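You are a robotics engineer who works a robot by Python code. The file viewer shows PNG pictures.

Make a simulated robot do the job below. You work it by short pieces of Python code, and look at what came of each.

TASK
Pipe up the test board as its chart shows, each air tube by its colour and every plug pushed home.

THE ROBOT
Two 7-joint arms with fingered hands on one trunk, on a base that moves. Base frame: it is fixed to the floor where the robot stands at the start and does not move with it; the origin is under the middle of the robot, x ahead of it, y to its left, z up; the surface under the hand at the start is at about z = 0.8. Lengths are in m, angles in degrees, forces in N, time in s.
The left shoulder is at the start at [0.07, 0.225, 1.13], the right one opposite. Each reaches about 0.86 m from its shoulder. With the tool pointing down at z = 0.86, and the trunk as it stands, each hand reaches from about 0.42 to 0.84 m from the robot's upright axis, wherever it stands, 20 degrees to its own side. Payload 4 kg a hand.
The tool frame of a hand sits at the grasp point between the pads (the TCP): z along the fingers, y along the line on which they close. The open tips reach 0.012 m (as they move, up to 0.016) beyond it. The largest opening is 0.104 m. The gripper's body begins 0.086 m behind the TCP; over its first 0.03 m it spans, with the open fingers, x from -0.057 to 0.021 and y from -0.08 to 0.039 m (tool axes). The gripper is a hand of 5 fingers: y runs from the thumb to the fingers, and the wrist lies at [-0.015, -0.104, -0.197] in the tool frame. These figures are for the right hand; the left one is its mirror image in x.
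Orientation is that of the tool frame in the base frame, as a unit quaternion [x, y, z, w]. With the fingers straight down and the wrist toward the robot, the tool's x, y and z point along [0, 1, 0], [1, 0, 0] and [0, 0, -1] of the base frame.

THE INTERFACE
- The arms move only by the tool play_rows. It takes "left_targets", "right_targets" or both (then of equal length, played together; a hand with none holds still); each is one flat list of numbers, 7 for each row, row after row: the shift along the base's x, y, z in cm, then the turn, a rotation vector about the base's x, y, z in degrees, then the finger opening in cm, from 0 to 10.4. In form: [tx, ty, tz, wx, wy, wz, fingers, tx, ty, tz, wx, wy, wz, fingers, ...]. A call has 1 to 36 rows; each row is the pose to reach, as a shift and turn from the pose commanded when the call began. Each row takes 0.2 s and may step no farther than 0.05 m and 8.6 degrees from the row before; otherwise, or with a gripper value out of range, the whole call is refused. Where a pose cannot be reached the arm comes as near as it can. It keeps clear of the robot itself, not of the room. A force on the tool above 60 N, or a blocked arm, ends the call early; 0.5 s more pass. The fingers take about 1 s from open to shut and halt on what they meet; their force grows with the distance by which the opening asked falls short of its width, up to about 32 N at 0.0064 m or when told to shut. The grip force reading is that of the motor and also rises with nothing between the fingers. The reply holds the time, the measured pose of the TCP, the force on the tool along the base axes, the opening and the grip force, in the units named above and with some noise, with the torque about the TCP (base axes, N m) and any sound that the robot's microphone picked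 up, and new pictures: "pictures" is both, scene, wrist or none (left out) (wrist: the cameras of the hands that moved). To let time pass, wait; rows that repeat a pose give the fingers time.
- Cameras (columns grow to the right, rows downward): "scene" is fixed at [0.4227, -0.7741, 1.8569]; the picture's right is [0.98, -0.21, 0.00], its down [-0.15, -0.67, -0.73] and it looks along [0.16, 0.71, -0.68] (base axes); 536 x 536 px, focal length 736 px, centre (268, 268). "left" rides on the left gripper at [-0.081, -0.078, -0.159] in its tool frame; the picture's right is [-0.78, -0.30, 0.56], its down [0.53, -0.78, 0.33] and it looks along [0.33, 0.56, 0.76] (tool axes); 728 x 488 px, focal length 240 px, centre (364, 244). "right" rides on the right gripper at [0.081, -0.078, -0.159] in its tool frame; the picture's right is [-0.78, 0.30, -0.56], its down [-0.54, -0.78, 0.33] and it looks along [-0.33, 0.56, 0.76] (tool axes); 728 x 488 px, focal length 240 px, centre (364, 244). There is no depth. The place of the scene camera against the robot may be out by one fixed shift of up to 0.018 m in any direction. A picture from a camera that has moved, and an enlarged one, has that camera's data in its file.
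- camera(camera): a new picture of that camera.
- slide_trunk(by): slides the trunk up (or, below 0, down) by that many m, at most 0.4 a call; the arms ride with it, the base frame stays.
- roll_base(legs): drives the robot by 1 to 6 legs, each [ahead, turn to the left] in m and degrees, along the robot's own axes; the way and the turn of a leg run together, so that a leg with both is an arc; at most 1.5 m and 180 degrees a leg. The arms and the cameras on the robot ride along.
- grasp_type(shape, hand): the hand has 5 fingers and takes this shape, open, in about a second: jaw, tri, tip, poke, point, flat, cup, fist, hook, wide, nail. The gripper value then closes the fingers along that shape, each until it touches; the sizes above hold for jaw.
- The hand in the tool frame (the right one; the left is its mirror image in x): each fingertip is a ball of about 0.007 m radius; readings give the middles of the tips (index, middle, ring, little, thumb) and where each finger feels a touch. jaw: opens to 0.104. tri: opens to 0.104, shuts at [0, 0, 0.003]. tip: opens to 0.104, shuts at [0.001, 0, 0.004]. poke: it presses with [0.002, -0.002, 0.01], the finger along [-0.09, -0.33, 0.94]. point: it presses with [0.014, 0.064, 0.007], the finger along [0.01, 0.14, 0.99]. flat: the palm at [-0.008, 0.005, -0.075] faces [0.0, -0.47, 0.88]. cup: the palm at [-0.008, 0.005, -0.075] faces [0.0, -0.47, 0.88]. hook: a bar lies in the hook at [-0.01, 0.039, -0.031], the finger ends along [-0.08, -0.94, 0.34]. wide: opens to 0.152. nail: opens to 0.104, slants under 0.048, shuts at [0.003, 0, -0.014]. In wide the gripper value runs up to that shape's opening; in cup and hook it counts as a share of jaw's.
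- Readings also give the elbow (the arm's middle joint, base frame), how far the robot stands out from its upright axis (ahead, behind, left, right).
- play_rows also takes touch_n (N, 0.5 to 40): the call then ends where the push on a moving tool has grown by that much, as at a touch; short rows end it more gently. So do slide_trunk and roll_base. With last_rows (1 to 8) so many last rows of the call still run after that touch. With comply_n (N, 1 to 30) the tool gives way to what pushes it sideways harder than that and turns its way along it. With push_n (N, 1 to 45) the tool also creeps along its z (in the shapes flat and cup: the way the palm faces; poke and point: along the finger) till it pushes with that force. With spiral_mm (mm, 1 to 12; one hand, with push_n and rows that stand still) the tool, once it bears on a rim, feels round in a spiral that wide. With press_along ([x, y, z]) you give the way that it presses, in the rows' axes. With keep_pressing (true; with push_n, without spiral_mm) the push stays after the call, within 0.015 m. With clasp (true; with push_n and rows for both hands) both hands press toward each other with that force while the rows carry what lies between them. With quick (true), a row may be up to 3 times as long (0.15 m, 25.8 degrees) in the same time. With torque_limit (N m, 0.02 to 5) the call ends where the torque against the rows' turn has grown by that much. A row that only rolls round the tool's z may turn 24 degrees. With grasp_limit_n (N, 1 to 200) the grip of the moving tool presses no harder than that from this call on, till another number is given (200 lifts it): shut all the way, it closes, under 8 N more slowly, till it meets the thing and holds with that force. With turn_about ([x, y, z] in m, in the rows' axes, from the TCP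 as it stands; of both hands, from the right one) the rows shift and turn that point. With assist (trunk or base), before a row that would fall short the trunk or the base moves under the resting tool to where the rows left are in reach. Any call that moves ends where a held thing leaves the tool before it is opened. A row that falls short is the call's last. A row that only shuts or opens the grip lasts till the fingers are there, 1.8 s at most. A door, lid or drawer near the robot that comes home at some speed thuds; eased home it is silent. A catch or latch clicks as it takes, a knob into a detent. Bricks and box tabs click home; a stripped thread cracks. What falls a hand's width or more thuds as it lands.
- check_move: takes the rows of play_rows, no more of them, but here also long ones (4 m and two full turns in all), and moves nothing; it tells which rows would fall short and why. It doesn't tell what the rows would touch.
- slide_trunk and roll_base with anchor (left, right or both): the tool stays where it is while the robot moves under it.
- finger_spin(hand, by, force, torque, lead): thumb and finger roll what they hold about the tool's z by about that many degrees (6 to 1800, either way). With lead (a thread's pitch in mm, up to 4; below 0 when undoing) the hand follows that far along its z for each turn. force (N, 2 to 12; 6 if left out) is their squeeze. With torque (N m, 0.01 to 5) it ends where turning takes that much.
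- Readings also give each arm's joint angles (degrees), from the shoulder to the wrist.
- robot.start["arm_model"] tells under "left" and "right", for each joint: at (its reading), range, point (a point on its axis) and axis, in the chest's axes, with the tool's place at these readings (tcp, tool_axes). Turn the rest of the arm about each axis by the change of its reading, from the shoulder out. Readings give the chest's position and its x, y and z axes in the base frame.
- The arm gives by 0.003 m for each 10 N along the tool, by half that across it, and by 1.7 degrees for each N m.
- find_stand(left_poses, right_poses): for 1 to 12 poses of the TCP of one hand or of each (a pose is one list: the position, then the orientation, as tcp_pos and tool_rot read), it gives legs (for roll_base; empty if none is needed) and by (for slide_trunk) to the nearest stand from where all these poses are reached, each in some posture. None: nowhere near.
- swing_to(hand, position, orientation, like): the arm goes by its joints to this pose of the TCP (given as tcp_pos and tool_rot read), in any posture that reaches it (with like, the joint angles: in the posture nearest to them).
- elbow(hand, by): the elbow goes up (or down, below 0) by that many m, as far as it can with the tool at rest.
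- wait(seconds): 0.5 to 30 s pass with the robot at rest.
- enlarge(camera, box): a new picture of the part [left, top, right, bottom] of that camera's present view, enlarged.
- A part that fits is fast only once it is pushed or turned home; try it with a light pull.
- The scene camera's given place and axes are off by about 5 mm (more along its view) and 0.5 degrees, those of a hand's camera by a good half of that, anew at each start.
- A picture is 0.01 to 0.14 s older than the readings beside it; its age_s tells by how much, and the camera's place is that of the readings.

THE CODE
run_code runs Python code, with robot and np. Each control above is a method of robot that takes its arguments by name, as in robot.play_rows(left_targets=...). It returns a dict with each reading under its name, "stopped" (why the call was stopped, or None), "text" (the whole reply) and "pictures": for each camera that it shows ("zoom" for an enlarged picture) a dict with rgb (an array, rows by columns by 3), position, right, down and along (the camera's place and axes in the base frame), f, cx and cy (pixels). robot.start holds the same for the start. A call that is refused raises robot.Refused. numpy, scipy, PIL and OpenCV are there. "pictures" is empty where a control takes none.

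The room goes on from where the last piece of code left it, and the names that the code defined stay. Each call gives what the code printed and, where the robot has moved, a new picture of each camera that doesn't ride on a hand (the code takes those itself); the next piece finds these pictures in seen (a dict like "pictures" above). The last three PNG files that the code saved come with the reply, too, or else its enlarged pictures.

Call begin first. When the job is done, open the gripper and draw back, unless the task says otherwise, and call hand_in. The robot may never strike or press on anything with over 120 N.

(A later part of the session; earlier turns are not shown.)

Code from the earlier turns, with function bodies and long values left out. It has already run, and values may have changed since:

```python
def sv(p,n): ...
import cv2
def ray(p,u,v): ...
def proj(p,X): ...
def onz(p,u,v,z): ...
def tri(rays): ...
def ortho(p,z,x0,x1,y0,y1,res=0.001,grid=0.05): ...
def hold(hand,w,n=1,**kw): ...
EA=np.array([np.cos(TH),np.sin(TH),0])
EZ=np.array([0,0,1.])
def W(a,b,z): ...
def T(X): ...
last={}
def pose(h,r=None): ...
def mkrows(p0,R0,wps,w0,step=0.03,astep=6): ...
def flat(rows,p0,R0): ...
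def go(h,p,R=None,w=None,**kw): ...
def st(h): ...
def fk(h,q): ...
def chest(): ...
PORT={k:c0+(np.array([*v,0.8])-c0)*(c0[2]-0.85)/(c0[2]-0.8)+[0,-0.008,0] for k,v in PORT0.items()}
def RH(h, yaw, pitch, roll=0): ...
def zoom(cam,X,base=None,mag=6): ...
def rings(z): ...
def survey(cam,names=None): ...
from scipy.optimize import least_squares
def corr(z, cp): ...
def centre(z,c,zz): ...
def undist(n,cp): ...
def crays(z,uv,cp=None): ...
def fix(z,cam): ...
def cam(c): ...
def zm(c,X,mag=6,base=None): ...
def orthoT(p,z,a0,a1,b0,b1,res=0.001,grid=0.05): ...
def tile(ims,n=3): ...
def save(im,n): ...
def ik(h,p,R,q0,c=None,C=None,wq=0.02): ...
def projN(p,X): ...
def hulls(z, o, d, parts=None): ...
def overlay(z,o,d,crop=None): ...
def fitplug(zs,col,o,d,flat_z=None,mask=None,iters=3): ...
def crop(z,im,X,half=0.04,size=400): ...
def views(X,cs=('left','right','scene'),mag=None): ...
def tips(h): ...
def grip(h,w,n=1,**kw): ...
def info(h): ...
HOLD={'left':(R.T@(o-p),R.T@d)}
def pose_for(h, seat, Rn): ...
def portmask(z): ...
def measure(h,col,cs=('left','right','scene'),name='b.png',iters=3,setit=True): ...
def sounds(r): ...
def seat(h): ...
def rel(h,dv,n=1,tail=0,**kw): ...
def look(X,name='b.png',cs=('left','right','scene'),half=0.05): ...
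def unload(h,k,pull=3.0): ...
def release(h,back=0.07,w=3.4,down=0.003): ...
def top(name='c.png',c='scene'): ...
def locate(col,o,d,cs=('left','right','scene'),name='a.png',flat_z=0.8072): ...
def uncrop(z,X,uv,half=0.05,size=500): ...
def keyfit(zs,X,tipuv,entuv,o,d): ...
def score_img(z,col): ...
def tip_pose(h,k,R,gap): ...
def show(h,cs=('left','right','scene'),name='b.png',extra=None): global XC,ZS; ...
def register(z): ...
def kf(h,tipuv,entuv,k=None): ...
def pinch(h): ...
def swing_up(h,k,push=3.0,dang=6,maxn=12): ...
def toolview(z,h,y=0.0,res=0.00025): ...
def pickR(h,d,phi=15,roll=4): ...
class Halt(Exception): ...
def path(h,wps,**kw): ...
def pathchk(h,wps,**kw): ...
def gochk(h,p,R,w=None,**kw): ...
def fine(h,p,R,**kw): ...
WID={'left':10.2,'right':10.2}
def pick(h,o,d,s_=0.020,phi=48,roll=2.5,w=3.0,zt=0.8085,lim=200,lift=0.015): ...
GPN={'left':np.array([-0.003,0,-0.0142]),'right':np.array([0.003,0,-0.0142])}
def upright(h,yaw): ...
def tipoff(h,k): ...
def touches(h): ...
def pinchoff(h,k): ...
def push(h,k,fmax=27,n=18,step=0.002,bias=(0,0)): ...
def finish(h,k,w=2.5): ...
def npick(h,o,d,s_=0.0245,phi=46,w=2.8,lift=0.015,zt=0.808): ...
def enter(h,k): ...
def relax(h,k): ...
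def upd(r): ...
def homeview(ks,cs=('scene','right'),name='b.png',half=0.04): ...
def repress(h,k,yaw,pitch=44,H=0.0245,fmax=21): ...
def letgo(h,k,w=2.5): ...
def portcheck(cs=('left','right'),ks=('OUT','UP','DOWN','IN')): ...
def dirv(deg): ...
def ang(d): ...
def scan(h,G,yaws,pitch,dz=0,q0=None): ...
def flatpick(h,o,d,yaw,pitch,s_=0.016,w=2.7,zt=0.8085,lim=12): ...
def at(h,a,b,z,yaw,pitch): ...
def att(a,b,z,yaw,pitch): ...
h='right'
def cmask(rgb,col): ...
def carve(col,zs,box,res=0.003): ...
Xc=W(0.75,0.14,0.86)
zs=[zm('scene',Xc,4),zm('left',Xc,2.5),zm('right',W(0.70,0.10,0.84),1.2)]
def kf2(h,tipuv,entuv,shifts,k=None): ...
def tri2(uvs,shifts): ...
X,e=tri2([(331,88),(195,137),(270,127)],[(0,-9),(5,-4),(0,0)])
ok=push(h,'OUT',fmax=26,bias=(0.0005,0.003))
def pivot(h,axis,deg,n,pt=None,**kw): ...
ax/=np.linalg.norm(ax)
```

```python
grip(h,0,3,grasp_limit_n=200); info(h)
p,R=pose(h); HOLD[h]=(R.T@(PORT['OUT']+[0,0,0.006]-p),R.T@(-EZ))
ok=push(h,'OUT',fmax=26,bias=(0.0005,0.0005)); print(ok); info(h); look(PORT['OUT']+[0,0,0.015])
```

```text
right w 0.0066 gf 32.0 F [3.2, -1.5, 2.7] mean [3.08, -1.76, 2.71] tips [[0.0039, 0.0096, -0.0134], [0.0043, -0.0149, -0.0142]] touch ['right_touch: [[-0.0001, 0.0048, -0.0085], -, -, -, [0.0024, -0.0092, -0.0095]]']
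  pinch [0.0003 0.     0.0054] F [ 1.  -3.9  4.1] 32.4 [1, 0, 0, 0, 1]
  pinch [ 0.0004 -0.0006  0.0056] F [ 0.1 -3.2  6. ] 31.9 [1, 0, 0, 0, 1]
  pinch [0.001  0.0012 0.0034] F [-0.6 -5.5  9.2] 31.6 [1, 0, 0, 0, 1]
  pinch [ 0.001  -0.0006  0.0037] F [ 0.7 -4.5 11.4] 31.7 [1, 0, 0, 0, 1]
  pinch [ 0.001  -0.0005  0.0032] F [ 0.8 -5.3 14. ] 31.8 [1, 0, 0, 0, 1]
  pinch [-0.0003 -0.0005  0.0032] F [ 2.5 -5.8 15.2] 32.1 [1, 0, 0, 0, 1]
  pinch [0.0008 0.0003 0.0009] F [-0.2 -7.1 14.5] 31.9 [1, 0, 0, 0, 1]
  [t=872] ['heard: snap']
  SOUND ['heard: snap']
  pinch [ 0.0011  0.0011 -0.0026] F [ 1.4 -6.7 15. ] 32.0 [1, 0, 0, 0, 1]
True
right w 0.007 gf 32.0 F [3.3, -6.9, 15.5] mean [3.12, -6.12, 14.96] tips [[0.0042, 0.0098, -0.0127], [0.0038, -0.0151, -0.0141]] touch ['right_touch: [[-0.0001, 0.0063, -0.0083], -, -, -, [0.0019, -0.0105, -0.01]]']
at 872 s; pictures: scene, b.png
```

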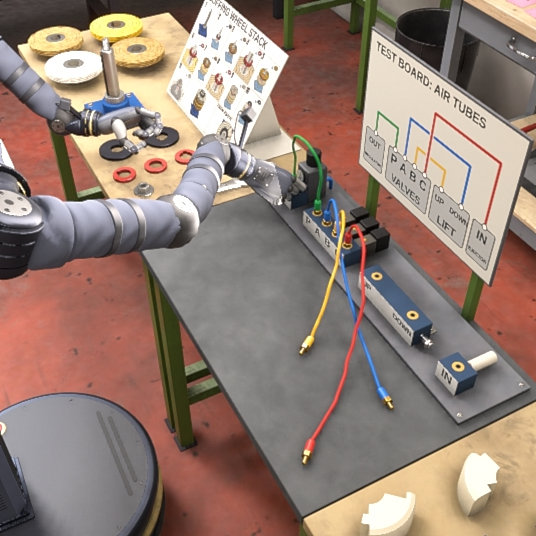

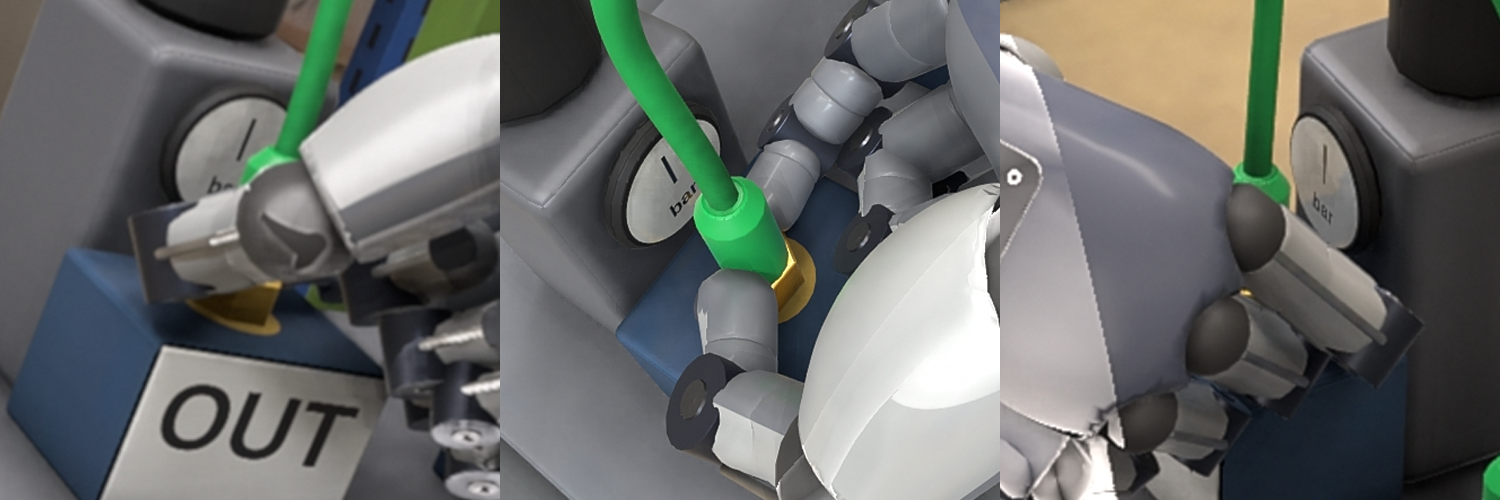

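```python
def finish2(h,k,w=2.3):
    relax(h,k); z0=pinchoff(h,k)[2]
    for i in range(6):
        r=rel(h,[0,0,0.0015],2,2); print('  pull',round(pinchoff(h,k)[2]-z0,4),T(r[h+'_mean force']).round(1))
        if r[h+'_mean force'][2]<-2.5: break
    for i in range(12):
        r=rel(h,[0,0,-0.003],2,2)
        if r[h+'_mean force'][2]>13 or any(touches(h)[1:4]): break
    print('  reseat',round(pinchoff(h,k)[2]-z0,4),T(r[h+'_mean force']).round(1),touches(h))
    letgo(h,k,w)
finish2(h,'OUT'); st(h)
homeview(['OUT'],cs=('left','right','scene'))
```

```text
relaxed [ 0.7 -2.3  1. ] [1, 0, 0, 0, 1]
  pull 0.0003 [ 1.6 -2.6 -1.4]
  pull 0.0017 [ 1.2 -2.5 -4.3]
  reseat -0.0011 [-1.2 -5.4 16.6] [1, 0, 0, 0, 1]
F [ 1.3 -2.   3.2]
right T [0.8226 0.292  0.9108] q [64.3, -1.1, -81.5, 72.4, 7.7, -93.4, 155.2] F [-0.1, 0.3, 0.2] w 0.0231 gf 0.0 elbow [0.5258 0.0409 1.0492]
at 889 s; pictures: scene, b.png
```

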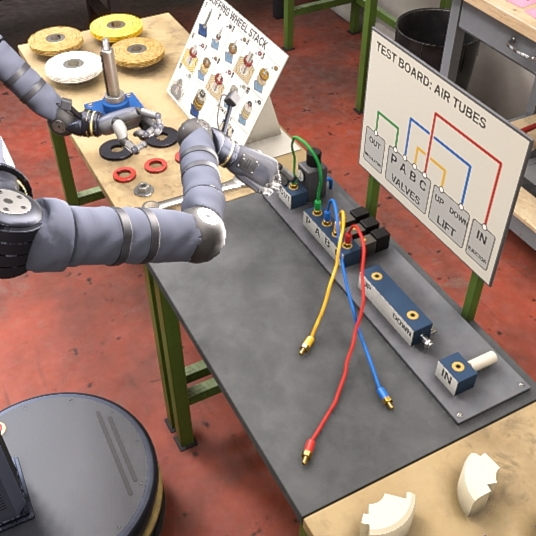

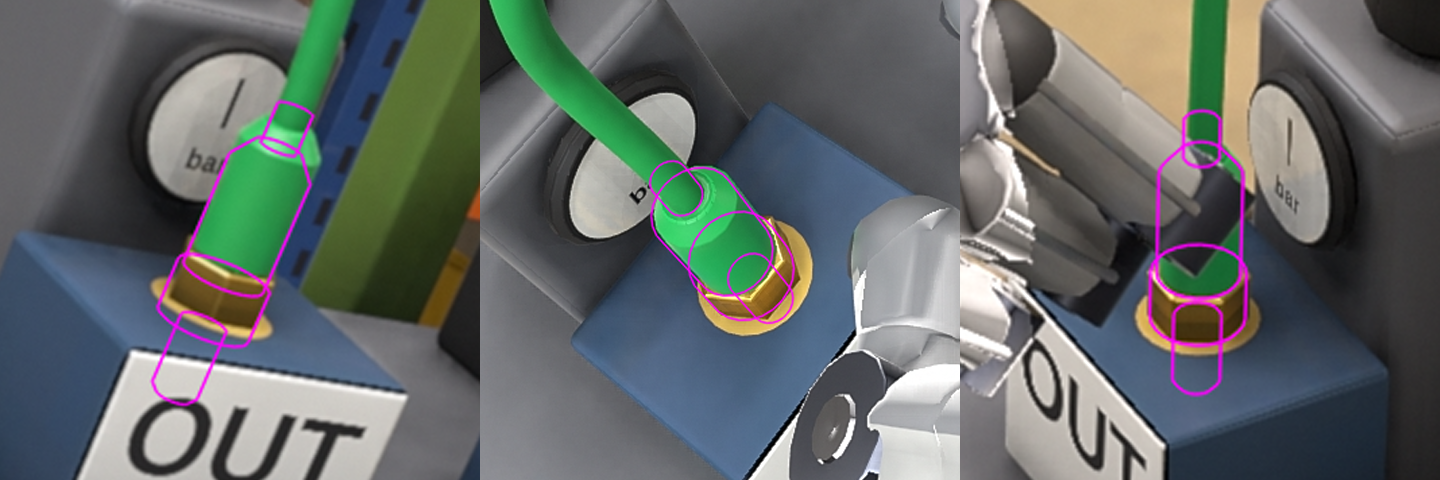

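```python
pathchk(h,[at(h,0.72,0.24,0.97,30,45),at(h,0.62,0.05,1.02,50,50)],step=0.03,astep=6); st(h)
homeview(['P','A','B','C'],cs=('left',),name='b.png')
pathchk('left',[(W(0.62,0.50,1.0),RH('left',-68,38,15)),(W(0.62,0.40,1.06),RH('left',-80,55,5))],step=0.03); st('left')
Xc=W(0.75,-0.05,0.86)
zs=[zm('scene',Xc,2),zm('left',Xc,2),cam('right')]
save(tile([z['rgb'] for z in zs],2),'a.png')
```

```text
Traceback (most recent call last):
  File "code126", line 1, in <module>
    pathchk(h,[at(h,0.72,0.24,0.97,30,45),at(h,0.62,0.05,1.02,50,50)],step=0.03,astep=6); st(h)
    ~~~~~~~^^^^^^^^^^^^^^^^^^^^^^^^^^^^^^^^^^^^^^^^^^^^^^^^^^^^^^^^^^^^^^^^^^^^^^^^^^^^^
  File "code48", line 10, in pathchk
    if not t.startswith('every row'): raise Halt('CHECK:'+t[:500])
                                      ^^^^^^^^^^^^^^^^^^^^^^^^^^^^
Halt: CHECK:right hand would fall short: row 6 (row 6: joint 4 at its end (1 is at the shoulder); short by 0.01 m and 1.0 degrees; the last pose is in reach with the trunk moved by 0.05 m; with assist the robot looks for a place from which the rows are in reach)
right fingertips at the last pose, as now bent (base frame): [[0.602, 0.201, 1.02], [0.568, 0.182, 1.038], [0.557, 0.167, 1.035], [0.551, 0.156, 1.032], [0.566, 0.215, 1.02]]
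at 889 s; pictures: scene
```

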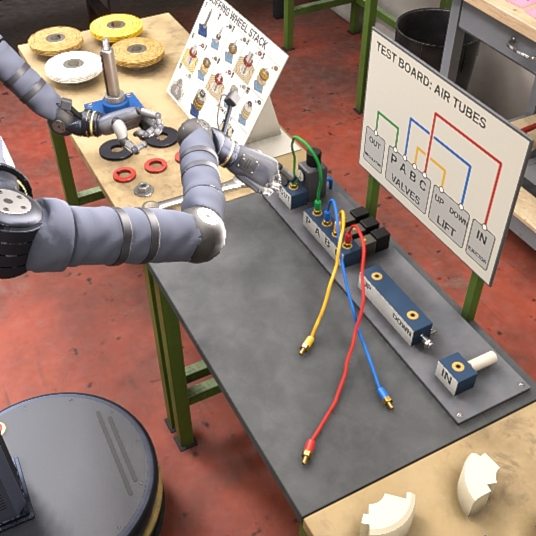

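```python
pathchk(h,[at(h,0.72,0.24,0.97,30,45),at(h,0.66,0.12,0.99,50,55)],step=0.03,astep=6); st(h)
homeview(['P','A','B','C'],cs=('left',),name='b.png')
upd(robot.slide_trunk(by=0.09))
pathchk('left',[(W(0.62,0.47,1.08),RH('left',-70,40,15)),(W(0.62,0.38,1.10),RH('left',-80,55,5))],step=0.03); st('left')
pathchk(h,[at(h,0.58,0.0,1.02,70,70)],step=0.03,astep=6); st(h)
Xc=W(0.75,-0.05,0.86)
zs=[zm('scene',Xc,2),zm('left',Xc,2),cam('right')]
save(tile([z['rgb'] for z in zs],2),'a.png')
```

```text
off by 0.004698992490420599 0.3842539276517338
right T [0.6604 0.1247 0.98  ] q [67.1, 45.8, -77.7, 132.9, 26.3, -92.1, 131.2] F [0.3, 0.9, -0.4] w 0.0231 gf 0.2 elbow [ 0.4503 -0.2084  1.0976]
Traceback (most recent call last):
  File "code127", line 4, in <module>
    pathchk('left',[(W(0.62,0.47,1.08),RH('left',-70,40,15)),(W(0.62,0.38,1.10),RH('left',-80,55,5))],step=0.03); st('left')
    ~~~~~~~^^^^^^^^^^^^^^^^^^^^^^^^^^^^^^^^^^^^^^^^^^^^^^^^^^^^^^^^^^^^^^^^^^^^^^^^^^^^^^^^^^^^^^^^^^^^^^^^^^^^^
  File "code48", line 10, in pathchk
    if not t.startswith('every row'): raise Halt('CHECK:'+t[:500])
                                      ^^^^^^^^^^^^^^^^^^^^^^^^^^^^
Halt: CHECK:left hand would fall short: row 4 (row 4: joint 2, 5 at its end (1 is at the shoulder); short by 0.007 m and 1.0 degrees; another posture of the arm reaches the last pose; with assist the robot looks for a place from which the rows are in reach)
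left fingertips at the last pose, as now bent (base frame): [[0.516, 0.54, 1.115], [0.482, 0.558, 1.135], [0.473, 0.573, 1.133], [0.468, 0.585, 1.131], [0.478, 0.526, 1.114]]
at 893 s; pictures: scene, b.png
```

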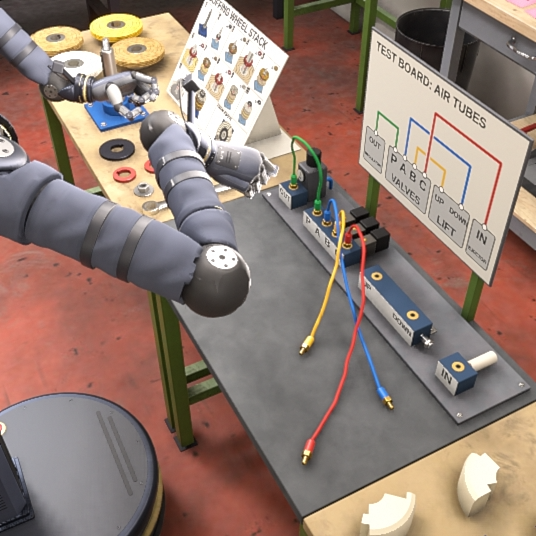

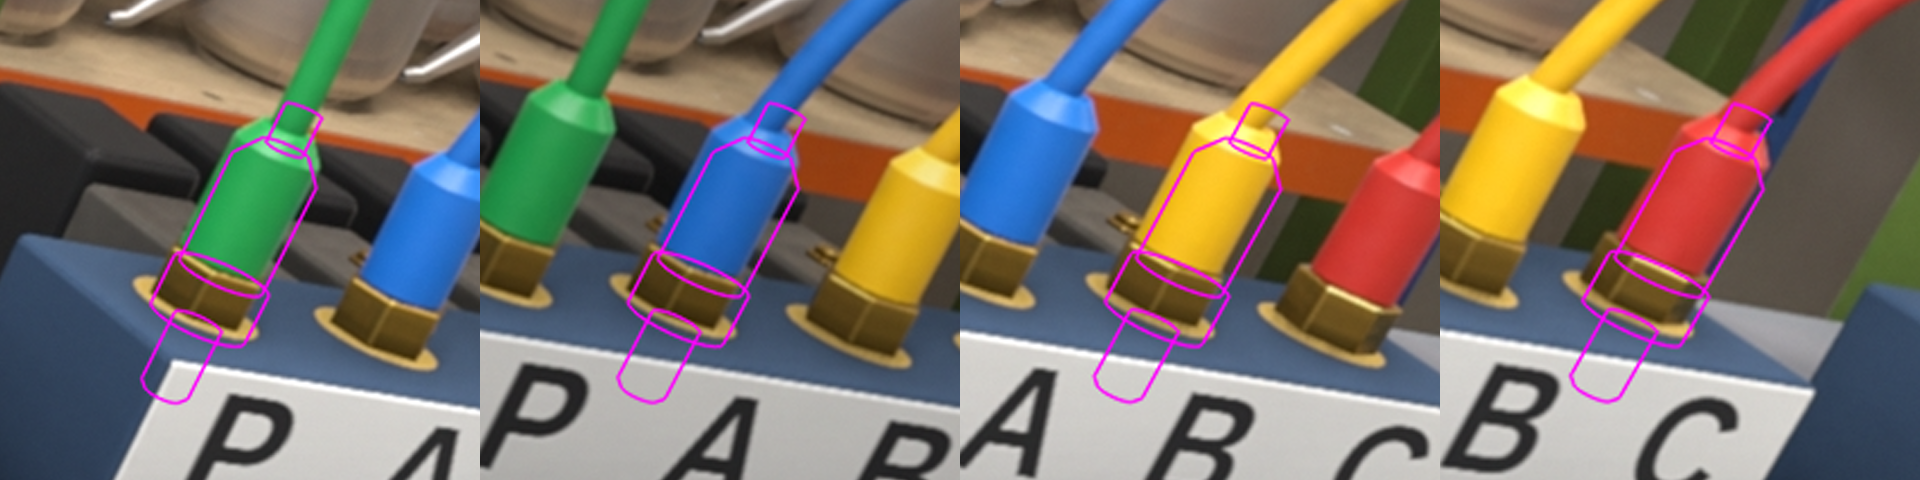

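```python
st('left'); st(h)
pathchk(h,[at(h,0.60,0.0,1.02,70,70)],step=0.03,astep=6); st(h)
tg=[(W(0.64,0.40,1.02),RH('left',-65,28,22))]
print(path('left',tg,check=True)[:300])
pathchk('left',tg,step=0.03); st('left')
Xc=W(0.75,-0.05,0.86)
zs=[zm('scene',Xc,2),zm('left',Xc,2),cam('right')]
save(tile([z['rgb'] for z in zs],2),'a.png')
```

```text
left T [0.6184 0.5301 0.9993] q [93.6, 82.1, -146.8, 110.2, 75.6, 45.0, 48.4] F [0.9, 0.6, 0.0] w 0.0261 gf 0.1 elbow [0.2876 0.7911 1.2632]
right T [0.662  0.1258 1.067 ] q [67.5, 45.7, -78.3, 132.8, 26.3, -92.1, 131.6] F [-0.1, -0.5, -0.1] w 0.0231 gf 0.0 elbow [ 0.4497 -0.2063  1.1858]
off by 0.002514238025200763 0.3589198501360683
right T [0.6002 0.0006 1.0077] q [62.2, 76.1, -81.2, 137.1, 33.9, -62.6, 100.0] F [-0.1, -0.1, 0.3] w 0.0231 gf 0.1 elbow [ 0.3111 -0.3003  1.2364]
every row is in reach
left fingertips at the last pose, as now bent (base frame): [[0.523, 0.57, 1.035], [0.484, 0.588, 1.034], [0.477, 0.601, 1.024], [0.473, 0.612, 1.016], [0.489, 0.551, 1.022]]
off by 0.003550796099280754 0.39432054349779316
left T [0.6395 0.3976 1.0174] q [77.5, 70.3, -122.8, 125.1, 121.1, 40.0, 5.3] F [-0.8, -0.5, 0.2] w 0.0261 gf 0.0 elbow [0.3556 0.7661 1.2374]
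at 896 s; pictures: scene, a.png
```

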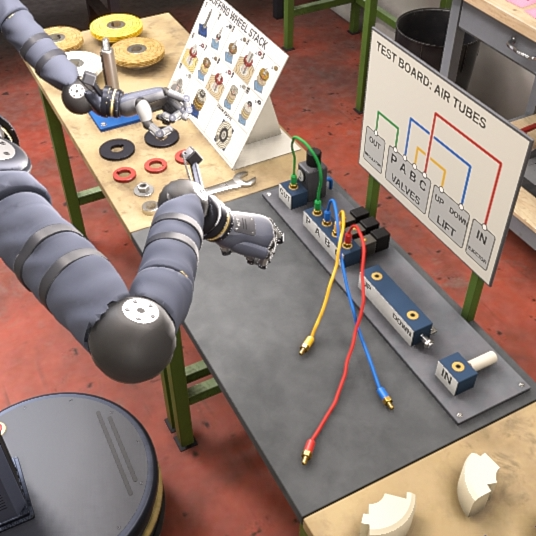

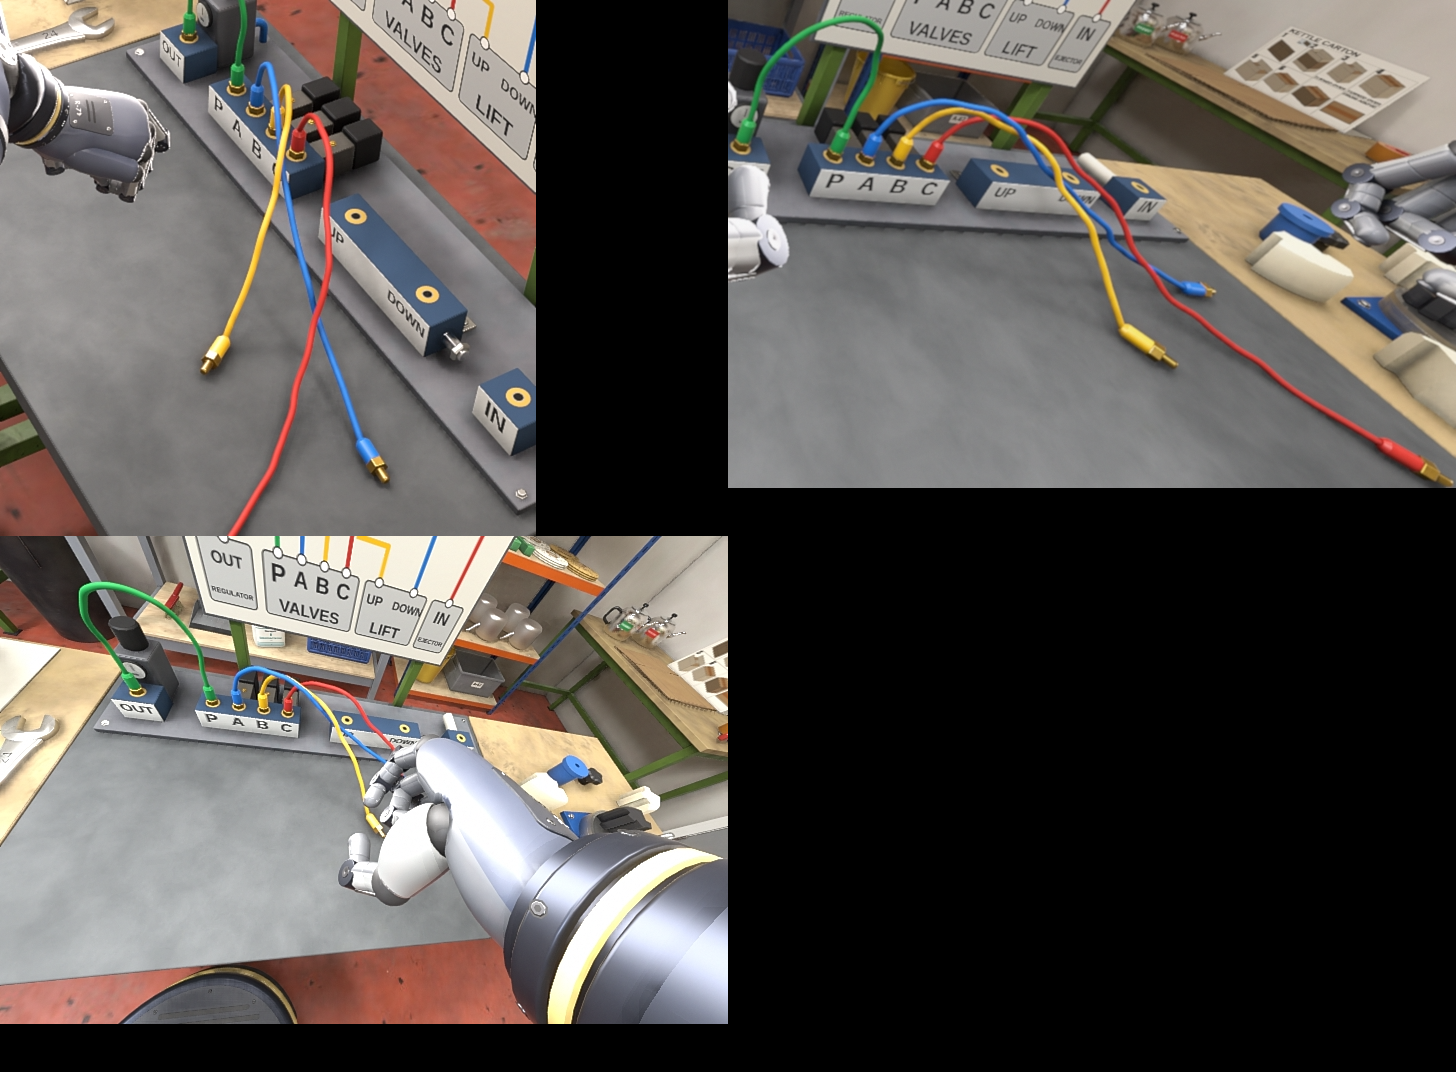

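```python
zs=[fix(robot.enlarge(camera='scene',box=[230,170,530,470])['pictures']['zoom'],'scene'),zm('left',W(0.74,-0.05,0.85),1.9)]
def cmask(rgb,col):
    hsv=cv2.cvtColor(rgb,cv2.COLOR_RGB2HSV); H,S,V=[hsv[...,i].astype(int) for i in range(3)]
    if col=='green': return (H>55)&(H<85)&(S>70)&(V>70)
    if col=='yellow': return (H>19)&(H<30)&(S>150)&(V>140)
    if col=='blue': return (H>100)&(H<115)&(S>150)&(V>140)
    if col=='red': return ((H>172)|(H<2))&(S>145)&(V>130)
for col in ('yellow','blue','red'):
    X=carve(col,zs,(0.54,0.9,-0.3,0.2,0.8,0.98),0.003); print(col,len(X))
    out=[]
    for b in np.arange(0.15,-0.29,-0.025):
        k=abs(X[:,1]-b)<0.003
        if k.any(): out.append(np.median(X[k],0).round(3).tolist())
    print(out)
```

```text
yellow 683
[[0.87, 0.123, 0.869], [0.855, 0.102, 0.929], [0.84, 0.072, 0.94], [0.825, 0.048, 0.938], [0.807, 0.024, 0.938], [0.783, 0.0, 0.908], [0.756, -0.024, 0.887], [0.726, -0.049, 0.848], [0.687, -0.075, 0.803]]
blue 1017
[[0.873, 0.15, 0.89], [0.846, 0.125, 0.944], [0.837, 0.102, 0.95], [0.822, 0.075, 0.956], [0.813, 0.048, 0.944], [0.785, -0.027, 0.899], [0.777, -0.051, 0.884], [0.771, -0.078, 0.872], [0.765, -0.099, 0.856], [0.764, -0.124, 0.84], [0.708, -0.174, 0.956], [0.708, -0.198, 0.941], [0.738, -0.223, 0.816]]
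red 729
[[0.863, 0.075, 0.876], [0.861, 0.051, 0.92], [0.843, 0.024, 0.938], [0.837, -0.003, 0.938], [0.824, -0.024, 0.931], [0.807, -0.049, 0.911], [0.794, -0.076, 0.898], [0.78, -0.102, 0.881], [0.752, -0.126, 0.848], [0.723, -0.151, 0.827], [0.702, -0.175, 0.818], [0.675, -0.201, 0.809], [0.647, -0.222, 0.808], [0.606, -0.249, 0.806], [0.582, -0.273, 0.809]]
at 896 s; pictures: 1680_zoom.png, 1682_zoom.png
```

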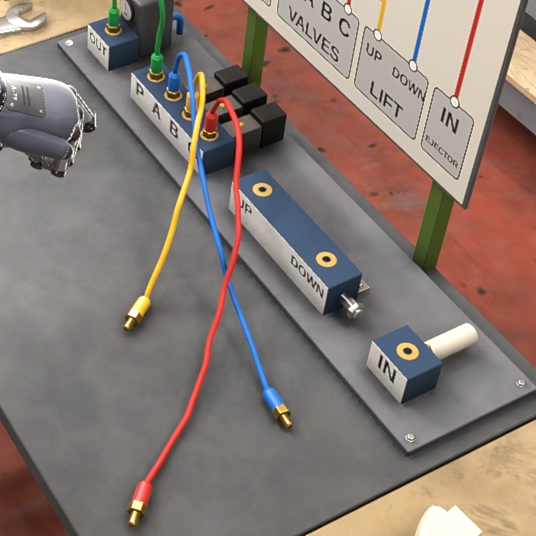

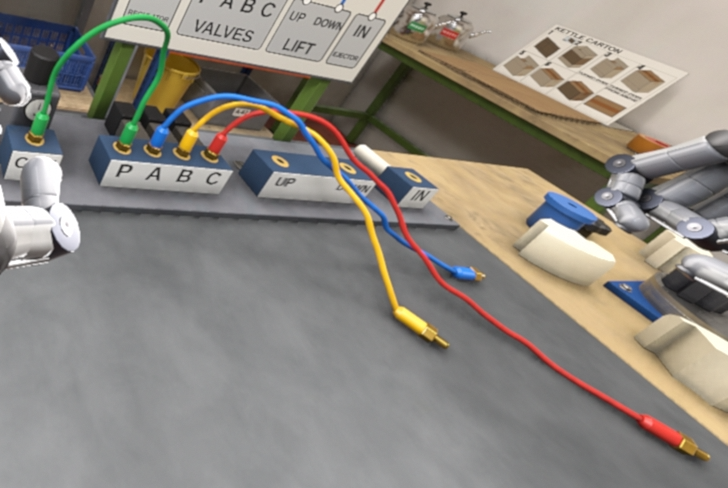

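```python
o,d=W(0.563,-0.283,0.8072),dirv(-145)
o,d=locate('red',o,d,cs=('scene',),name='b.png'); print(ang(d))
q=np.array(last['right_joint angles'])
scan(h,o-d*0.0245,[ang(d)+180],136,0,q)
for pit in (110,80,55,35): scan(h,W(0.7,-0.27,0.92),[30,15],pit,0,q)
scan(h,PORT['IN']+[0,0,0.0245],[30,20,10,0],35,0,q); scan(h,PORT['IN']+[0,0,0.0245],[30,20,10,0],35,-0.06,q)
R=pickR(h,d,46,0); G=o-d*0.0245; G[2]=0.808; P=G-R@GPN[h]
pathchk(h,[at(h,0.60,-0.15,0.98,55,100)+(2.8,),(P+[0,0,0.09],R,2.8),(P+[0,0,0.035],R,2.8)],step=0.03,astep=6); st(h)
o,d=locate('red',o,d,cs=('left','right','scene')); print(ang(d))
```

```text
lying seat [ 0.5612 -0.2858  0.8072] dir [-0.7223 -0.6916  0.    ] score 519
-136.24661844488634
   (np.float64(43.75338155511366), np.float64(0.0), [58, 53, -104, 82, 31, -91, 84], [0.4, -0.24, 1.16])
   (30, np.float64(0.0), [70, 56, -91, 78, 43, -86, 84], [0.41, -0.25, 1.21])
   (15, np.float64(0.0), [70, 51, -89, 69, 47, -93, 91], [0.43, -0.23, 1.2])
   (30, np.float64(0.0), [63, 72, -87, 92, 38, -59, 104], [0.33, -0.29, 1.22])
   (15, np.float64(0.0), [63, 67, -86, 90, 39, -71, 116], [0.35, -0.28, 1.21])
   (30, np.float64(0.0), [52, 79, -85, 95, 17, -34, 137], [0.29, -0.3, 1.22])
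   (15, np.float64(0.0), [52, 75, -83, 98, 17, -52, 147], [0.3, -0.3, 1.21])
   (30, np.float64(0.1), [6, 74, -38, 91, -22, -22, 172], [0.25, -0.3, 1.17])
   (15, np.float64(0.0), [8, 70, -40, 97, -13, -43, 167], [0.25, -0.29, 1.15])
   (30, np.float64(0.0), [42, 43, -53, 41, 28, -5, 108], [0.4, -0.2, 1.1])
   (20, np.float64(0.0), [35, 37, -31, 47, 0, -18, 121], [0.39, -0.18, 1.06])
   (10, np.float64(0.0), [33, 33, -24, 49, -15, -29, 132], [0.39, -0.16, 1.05])
   (0, np.float64(0.0), [35, 28, -23, 48, -24, -39, 141], [0.41, -0.13, 1.04])
   (30, np.float64(0.0), [46, 52, -59, 55, 24, -13, 120], [0.38, -0.24, 1.07])
   (20, np.float64(0.0), [41, 49, -49, 60, 7, -27, 133], [0.38, -0.22, 1.05])
   (10, np.float64(0.0), [40, 46, -46, 62, -2, -39, 141], [0.39, -0.21, 1.04])
   (0, np.float64(0.0), [41, 41, -45, 61, -7, -50, 147], [0.4, -0.19, 1.03])
right T [ 0.5696 -0.2785  0.8349] q [56.9, 57.0, -97.7, 88.2, 28.7, -95.8, 79.7] F [0.1, 0.1, -0.1] w 0.0274 gf 0.0 elbow [ 0.3876 -0.2512  1.1669]
lying seat [ 0.5597 -0.2872  0.8072] dir [-0.721  -0.6929  0.    ] score 1491
-136.14034786597014
at 901 s; pictures: scene, b.png, a.png
```

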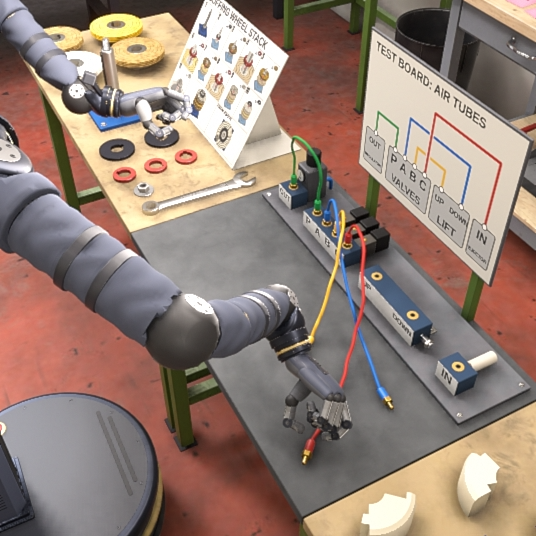

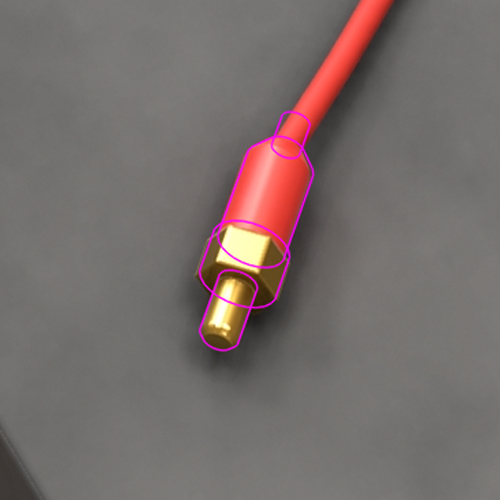

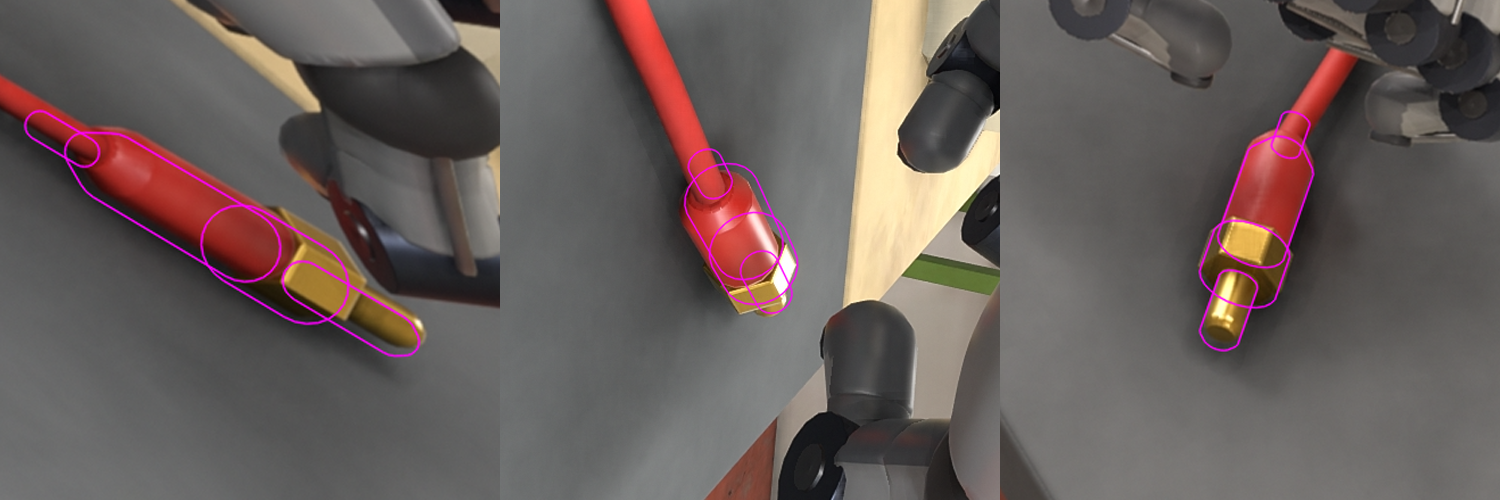

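```python
npick(h,o+W(-0.0007,0.0007,0),d,s_=0.0235); show(h)
```

```text
off by 0.0024628751553494124 0.08378610276711468
  stop: stopped in row 11 (right hand): the force on the tool changed by as mu
tips [[0.5897, -0.2879, 0.8074], [0.5594, -0.2554, 0.8086]] want [ 0.5759 -0.2702  0.808 ]
right w 0.0131 gf 6.0 F [-0.8, 0.0, 3.2] mean [0.12, -0.77, 3.28] tips [[0.0037, 0.013, -0.0149], [0.0028, -0.015, -0.0156]] touch ['right_touch: [[0.0041, 0.0077, -0.0116], -, -, -, [0.0041, -0.0086, -0.0135]]']
tips [[0.585, -0.279, 0.8077], [0.5655, -0.2589, 0.809]]
right w 0.0094 gf 31.9 F [-0.3, 1.0, 4.7] mean [0.16, 0.03, 3.06] tips [[0.002, 0.0107, -0.0145], [0.0026, -0.013, -0.0159]] touch ['right_touch: [[0.0007, 0.0072, -0.0113], -, -, -, [0.0028, -0.0082, -0.0118]]']
right w 0.0088 gf 14.5 F [0.1, 0.5, -0.9] mean [-0.25, -0.63, 0.03] tips [[0.0025, 0.0114, -0.0128], [0.0032, -0.0138, -0.0156]] touch ['right_touch: [[0.0022, 0.007, -0.0121], -, -, -, [0.0029, -0.0093, -0.0128]]']
model seat [ 0.558  -0.2861  0.8253] dir [-0.7111 -0.6829  0.1671]
at 914 s; pictures: scene, a.png, b.png
```

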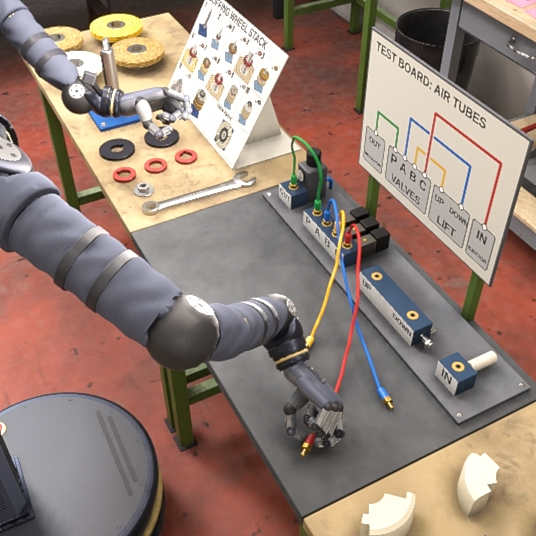

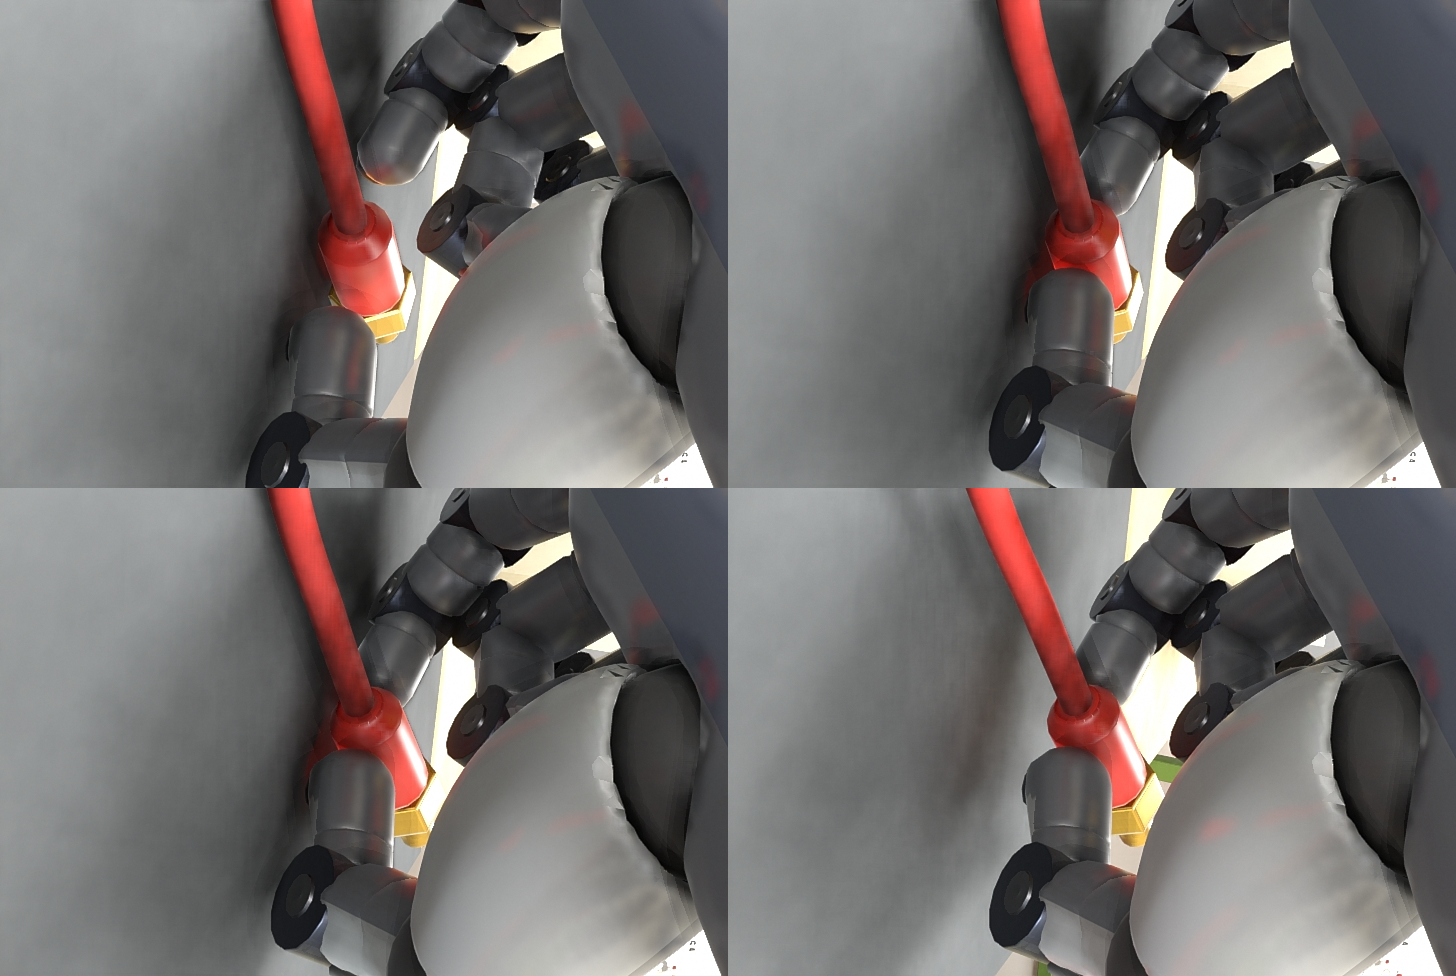

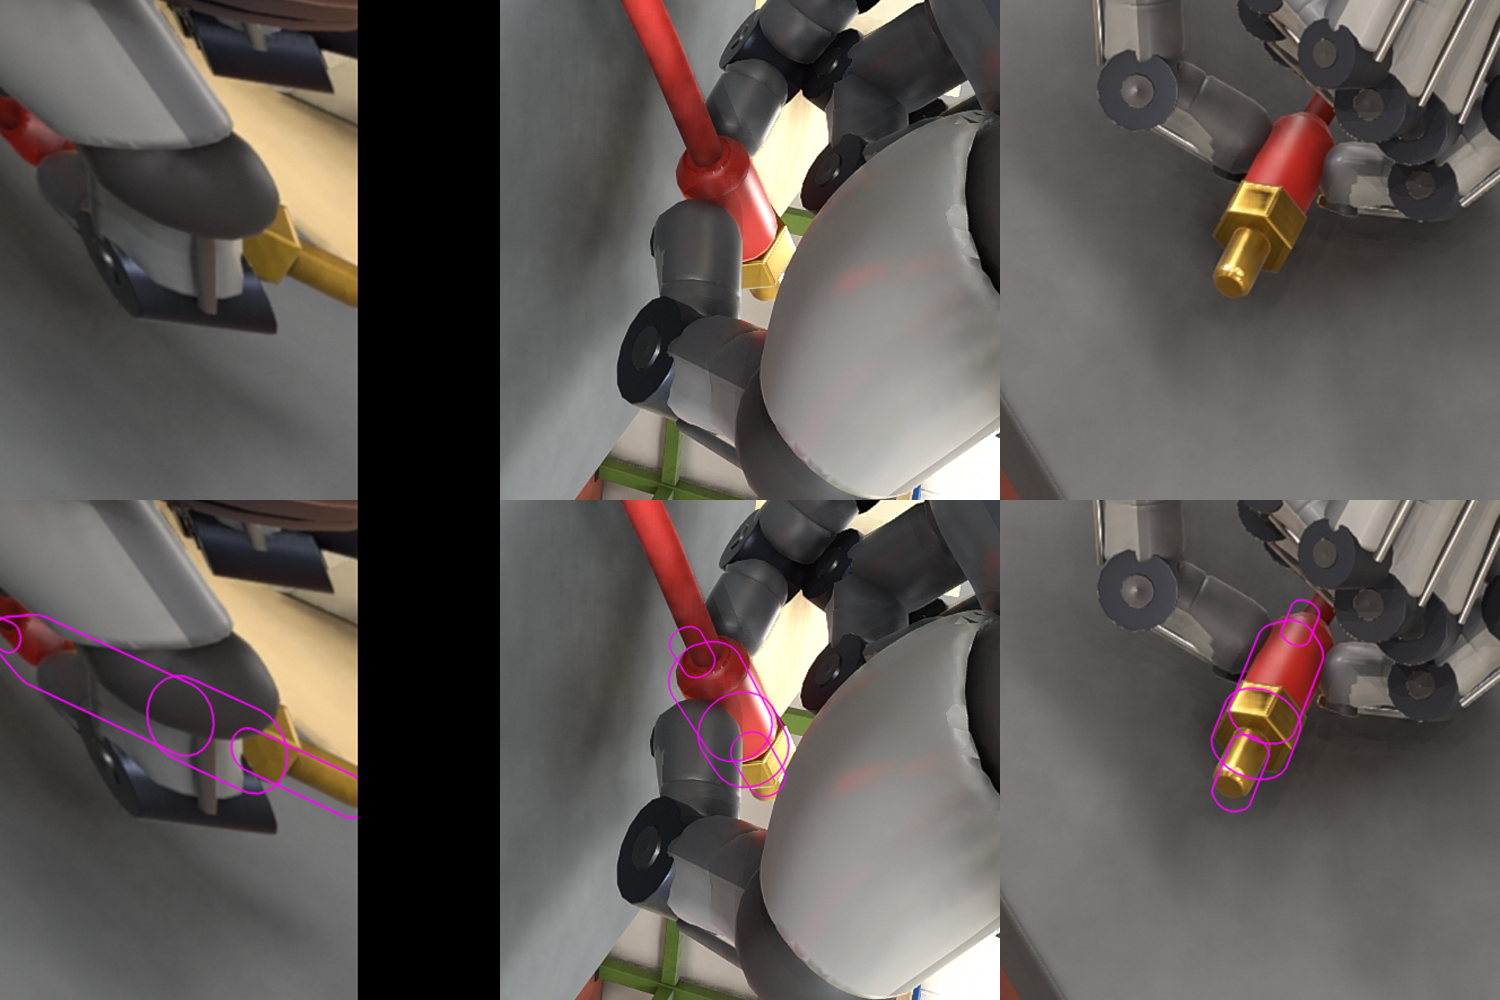

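```python
kf2(h,[None,(263,287),(231,283)],[None,(208,157),(316,115)],[(0,0)]*3)
pathchk(h,[at(h,0.61,-0.27,0.88,40,115),at(h,0.68,-0.275,0.93,32,80),at(h,0.74,-0.28,0.93,25,52),at(h,0.79,-0.28,0.92,20,35)],astep=5,step=0.02); st(h)
upd(robot.slide_trunk(by=-0.04,anchor='right')); st(h); st('left')
tg=[(W(0.66,0.25,0.97),RH('left',-62,28,22)),(W(0.68,0.12,0.92),RH('left',-58,24,27))]
print(path('left',tg,check=True)[:300])
save(zm('scene',W(0.8,-0.1,0.9),1.8),'a.png')
```

```text
rms 0.75 dir [-0.761  -0.6378  0.1188] hold (array([-0.0147, -0.0019, -0.0029]), array([-0.7778, -0.067 ,  0.625 ]))
right T [ 0.799  -0.2772  0.9092] q [37.0, 63.2, -62.9, 76.6, -6.3, -30.2, 161.4] F [1.0, 0.0, -0.2] w 0.0088 gf 14.7 elbow [ 0.3259 -0.2721  1.1516]
right T [ 0.7994 -0.2755  0.9094] q [39.7, 67.2, -62.9, 82.3, 1.1, -32.7, 155.8] F [-0.8, 0.2, -0.1] w 0.0088 gf 14.2 elbow [ 0.3199 -0.2818  1.1315]
left T [0.6399 0.401  0.9785] q [77.5, 69.9, -123.4, 124.6, 120.5, 40.5, 6.0] F [0.2, 0.3, -0.8] w 0.0261 gf 0.1 elbow [0.3563 0.7701 1.2008]
every row is in reach
left fingertips at the last pose, as now bent (base frame): [[0.632, 0.309, 0.935], [0.592, 0.323, 0.93], [0.585, 0.336, 0.919], [0.58, 0.346, 0.912], [0.601, 0.288, 0.919]]
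at 921 s; pictures: scene, a.png
```

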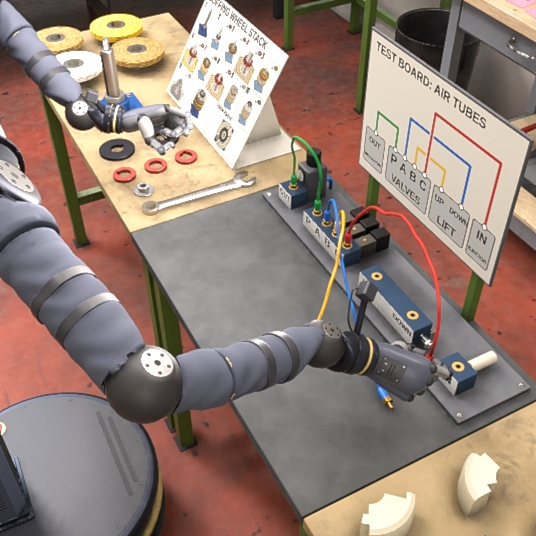

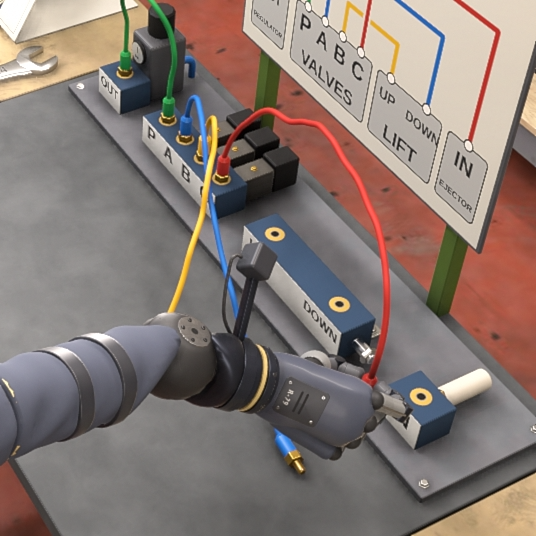

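```python
pathchk('left',tg,step=0.03); st('left')
R=upright(h,18); pp=tip_pose(h,'IN',R,0.014)
pathchk(h,[(pp+[0,0,0.008]-EA*0.02,R),(pp,R)],step=0.015,astep=4); fine(h,pp,R)
st(h); print(touches(h)); show(h)
```

```text
off by 0.005584561134540412 0.14924035871223112
left T [0.6758 0.1169 0.9181] q [61.8, 13.9, -114.0, 97.1, 142.5, 71.5, -11.6] F [1.1, 0.8, 0.2] w 0.0261 gf 0.1 elbow [0.5129 0.5243 1.0791]
right T [ 0.8777 -0.2709  0.8896] q [48.9, 50.8, -64.2, 60.6, 3.8, -32.3, 142.2] F [-0.6, 0.5, -0.9] w 0.0085 gf 14.4 elbow [ 0.3941 -0.227   1.1002]
[1, 0, 0, 0, 1]
model seat [ 0.8664 -0.2733  0.88  ] dir [-0.0033 -0.0014 -1.    ]
at 927 s; pictures: scene, b.png
```

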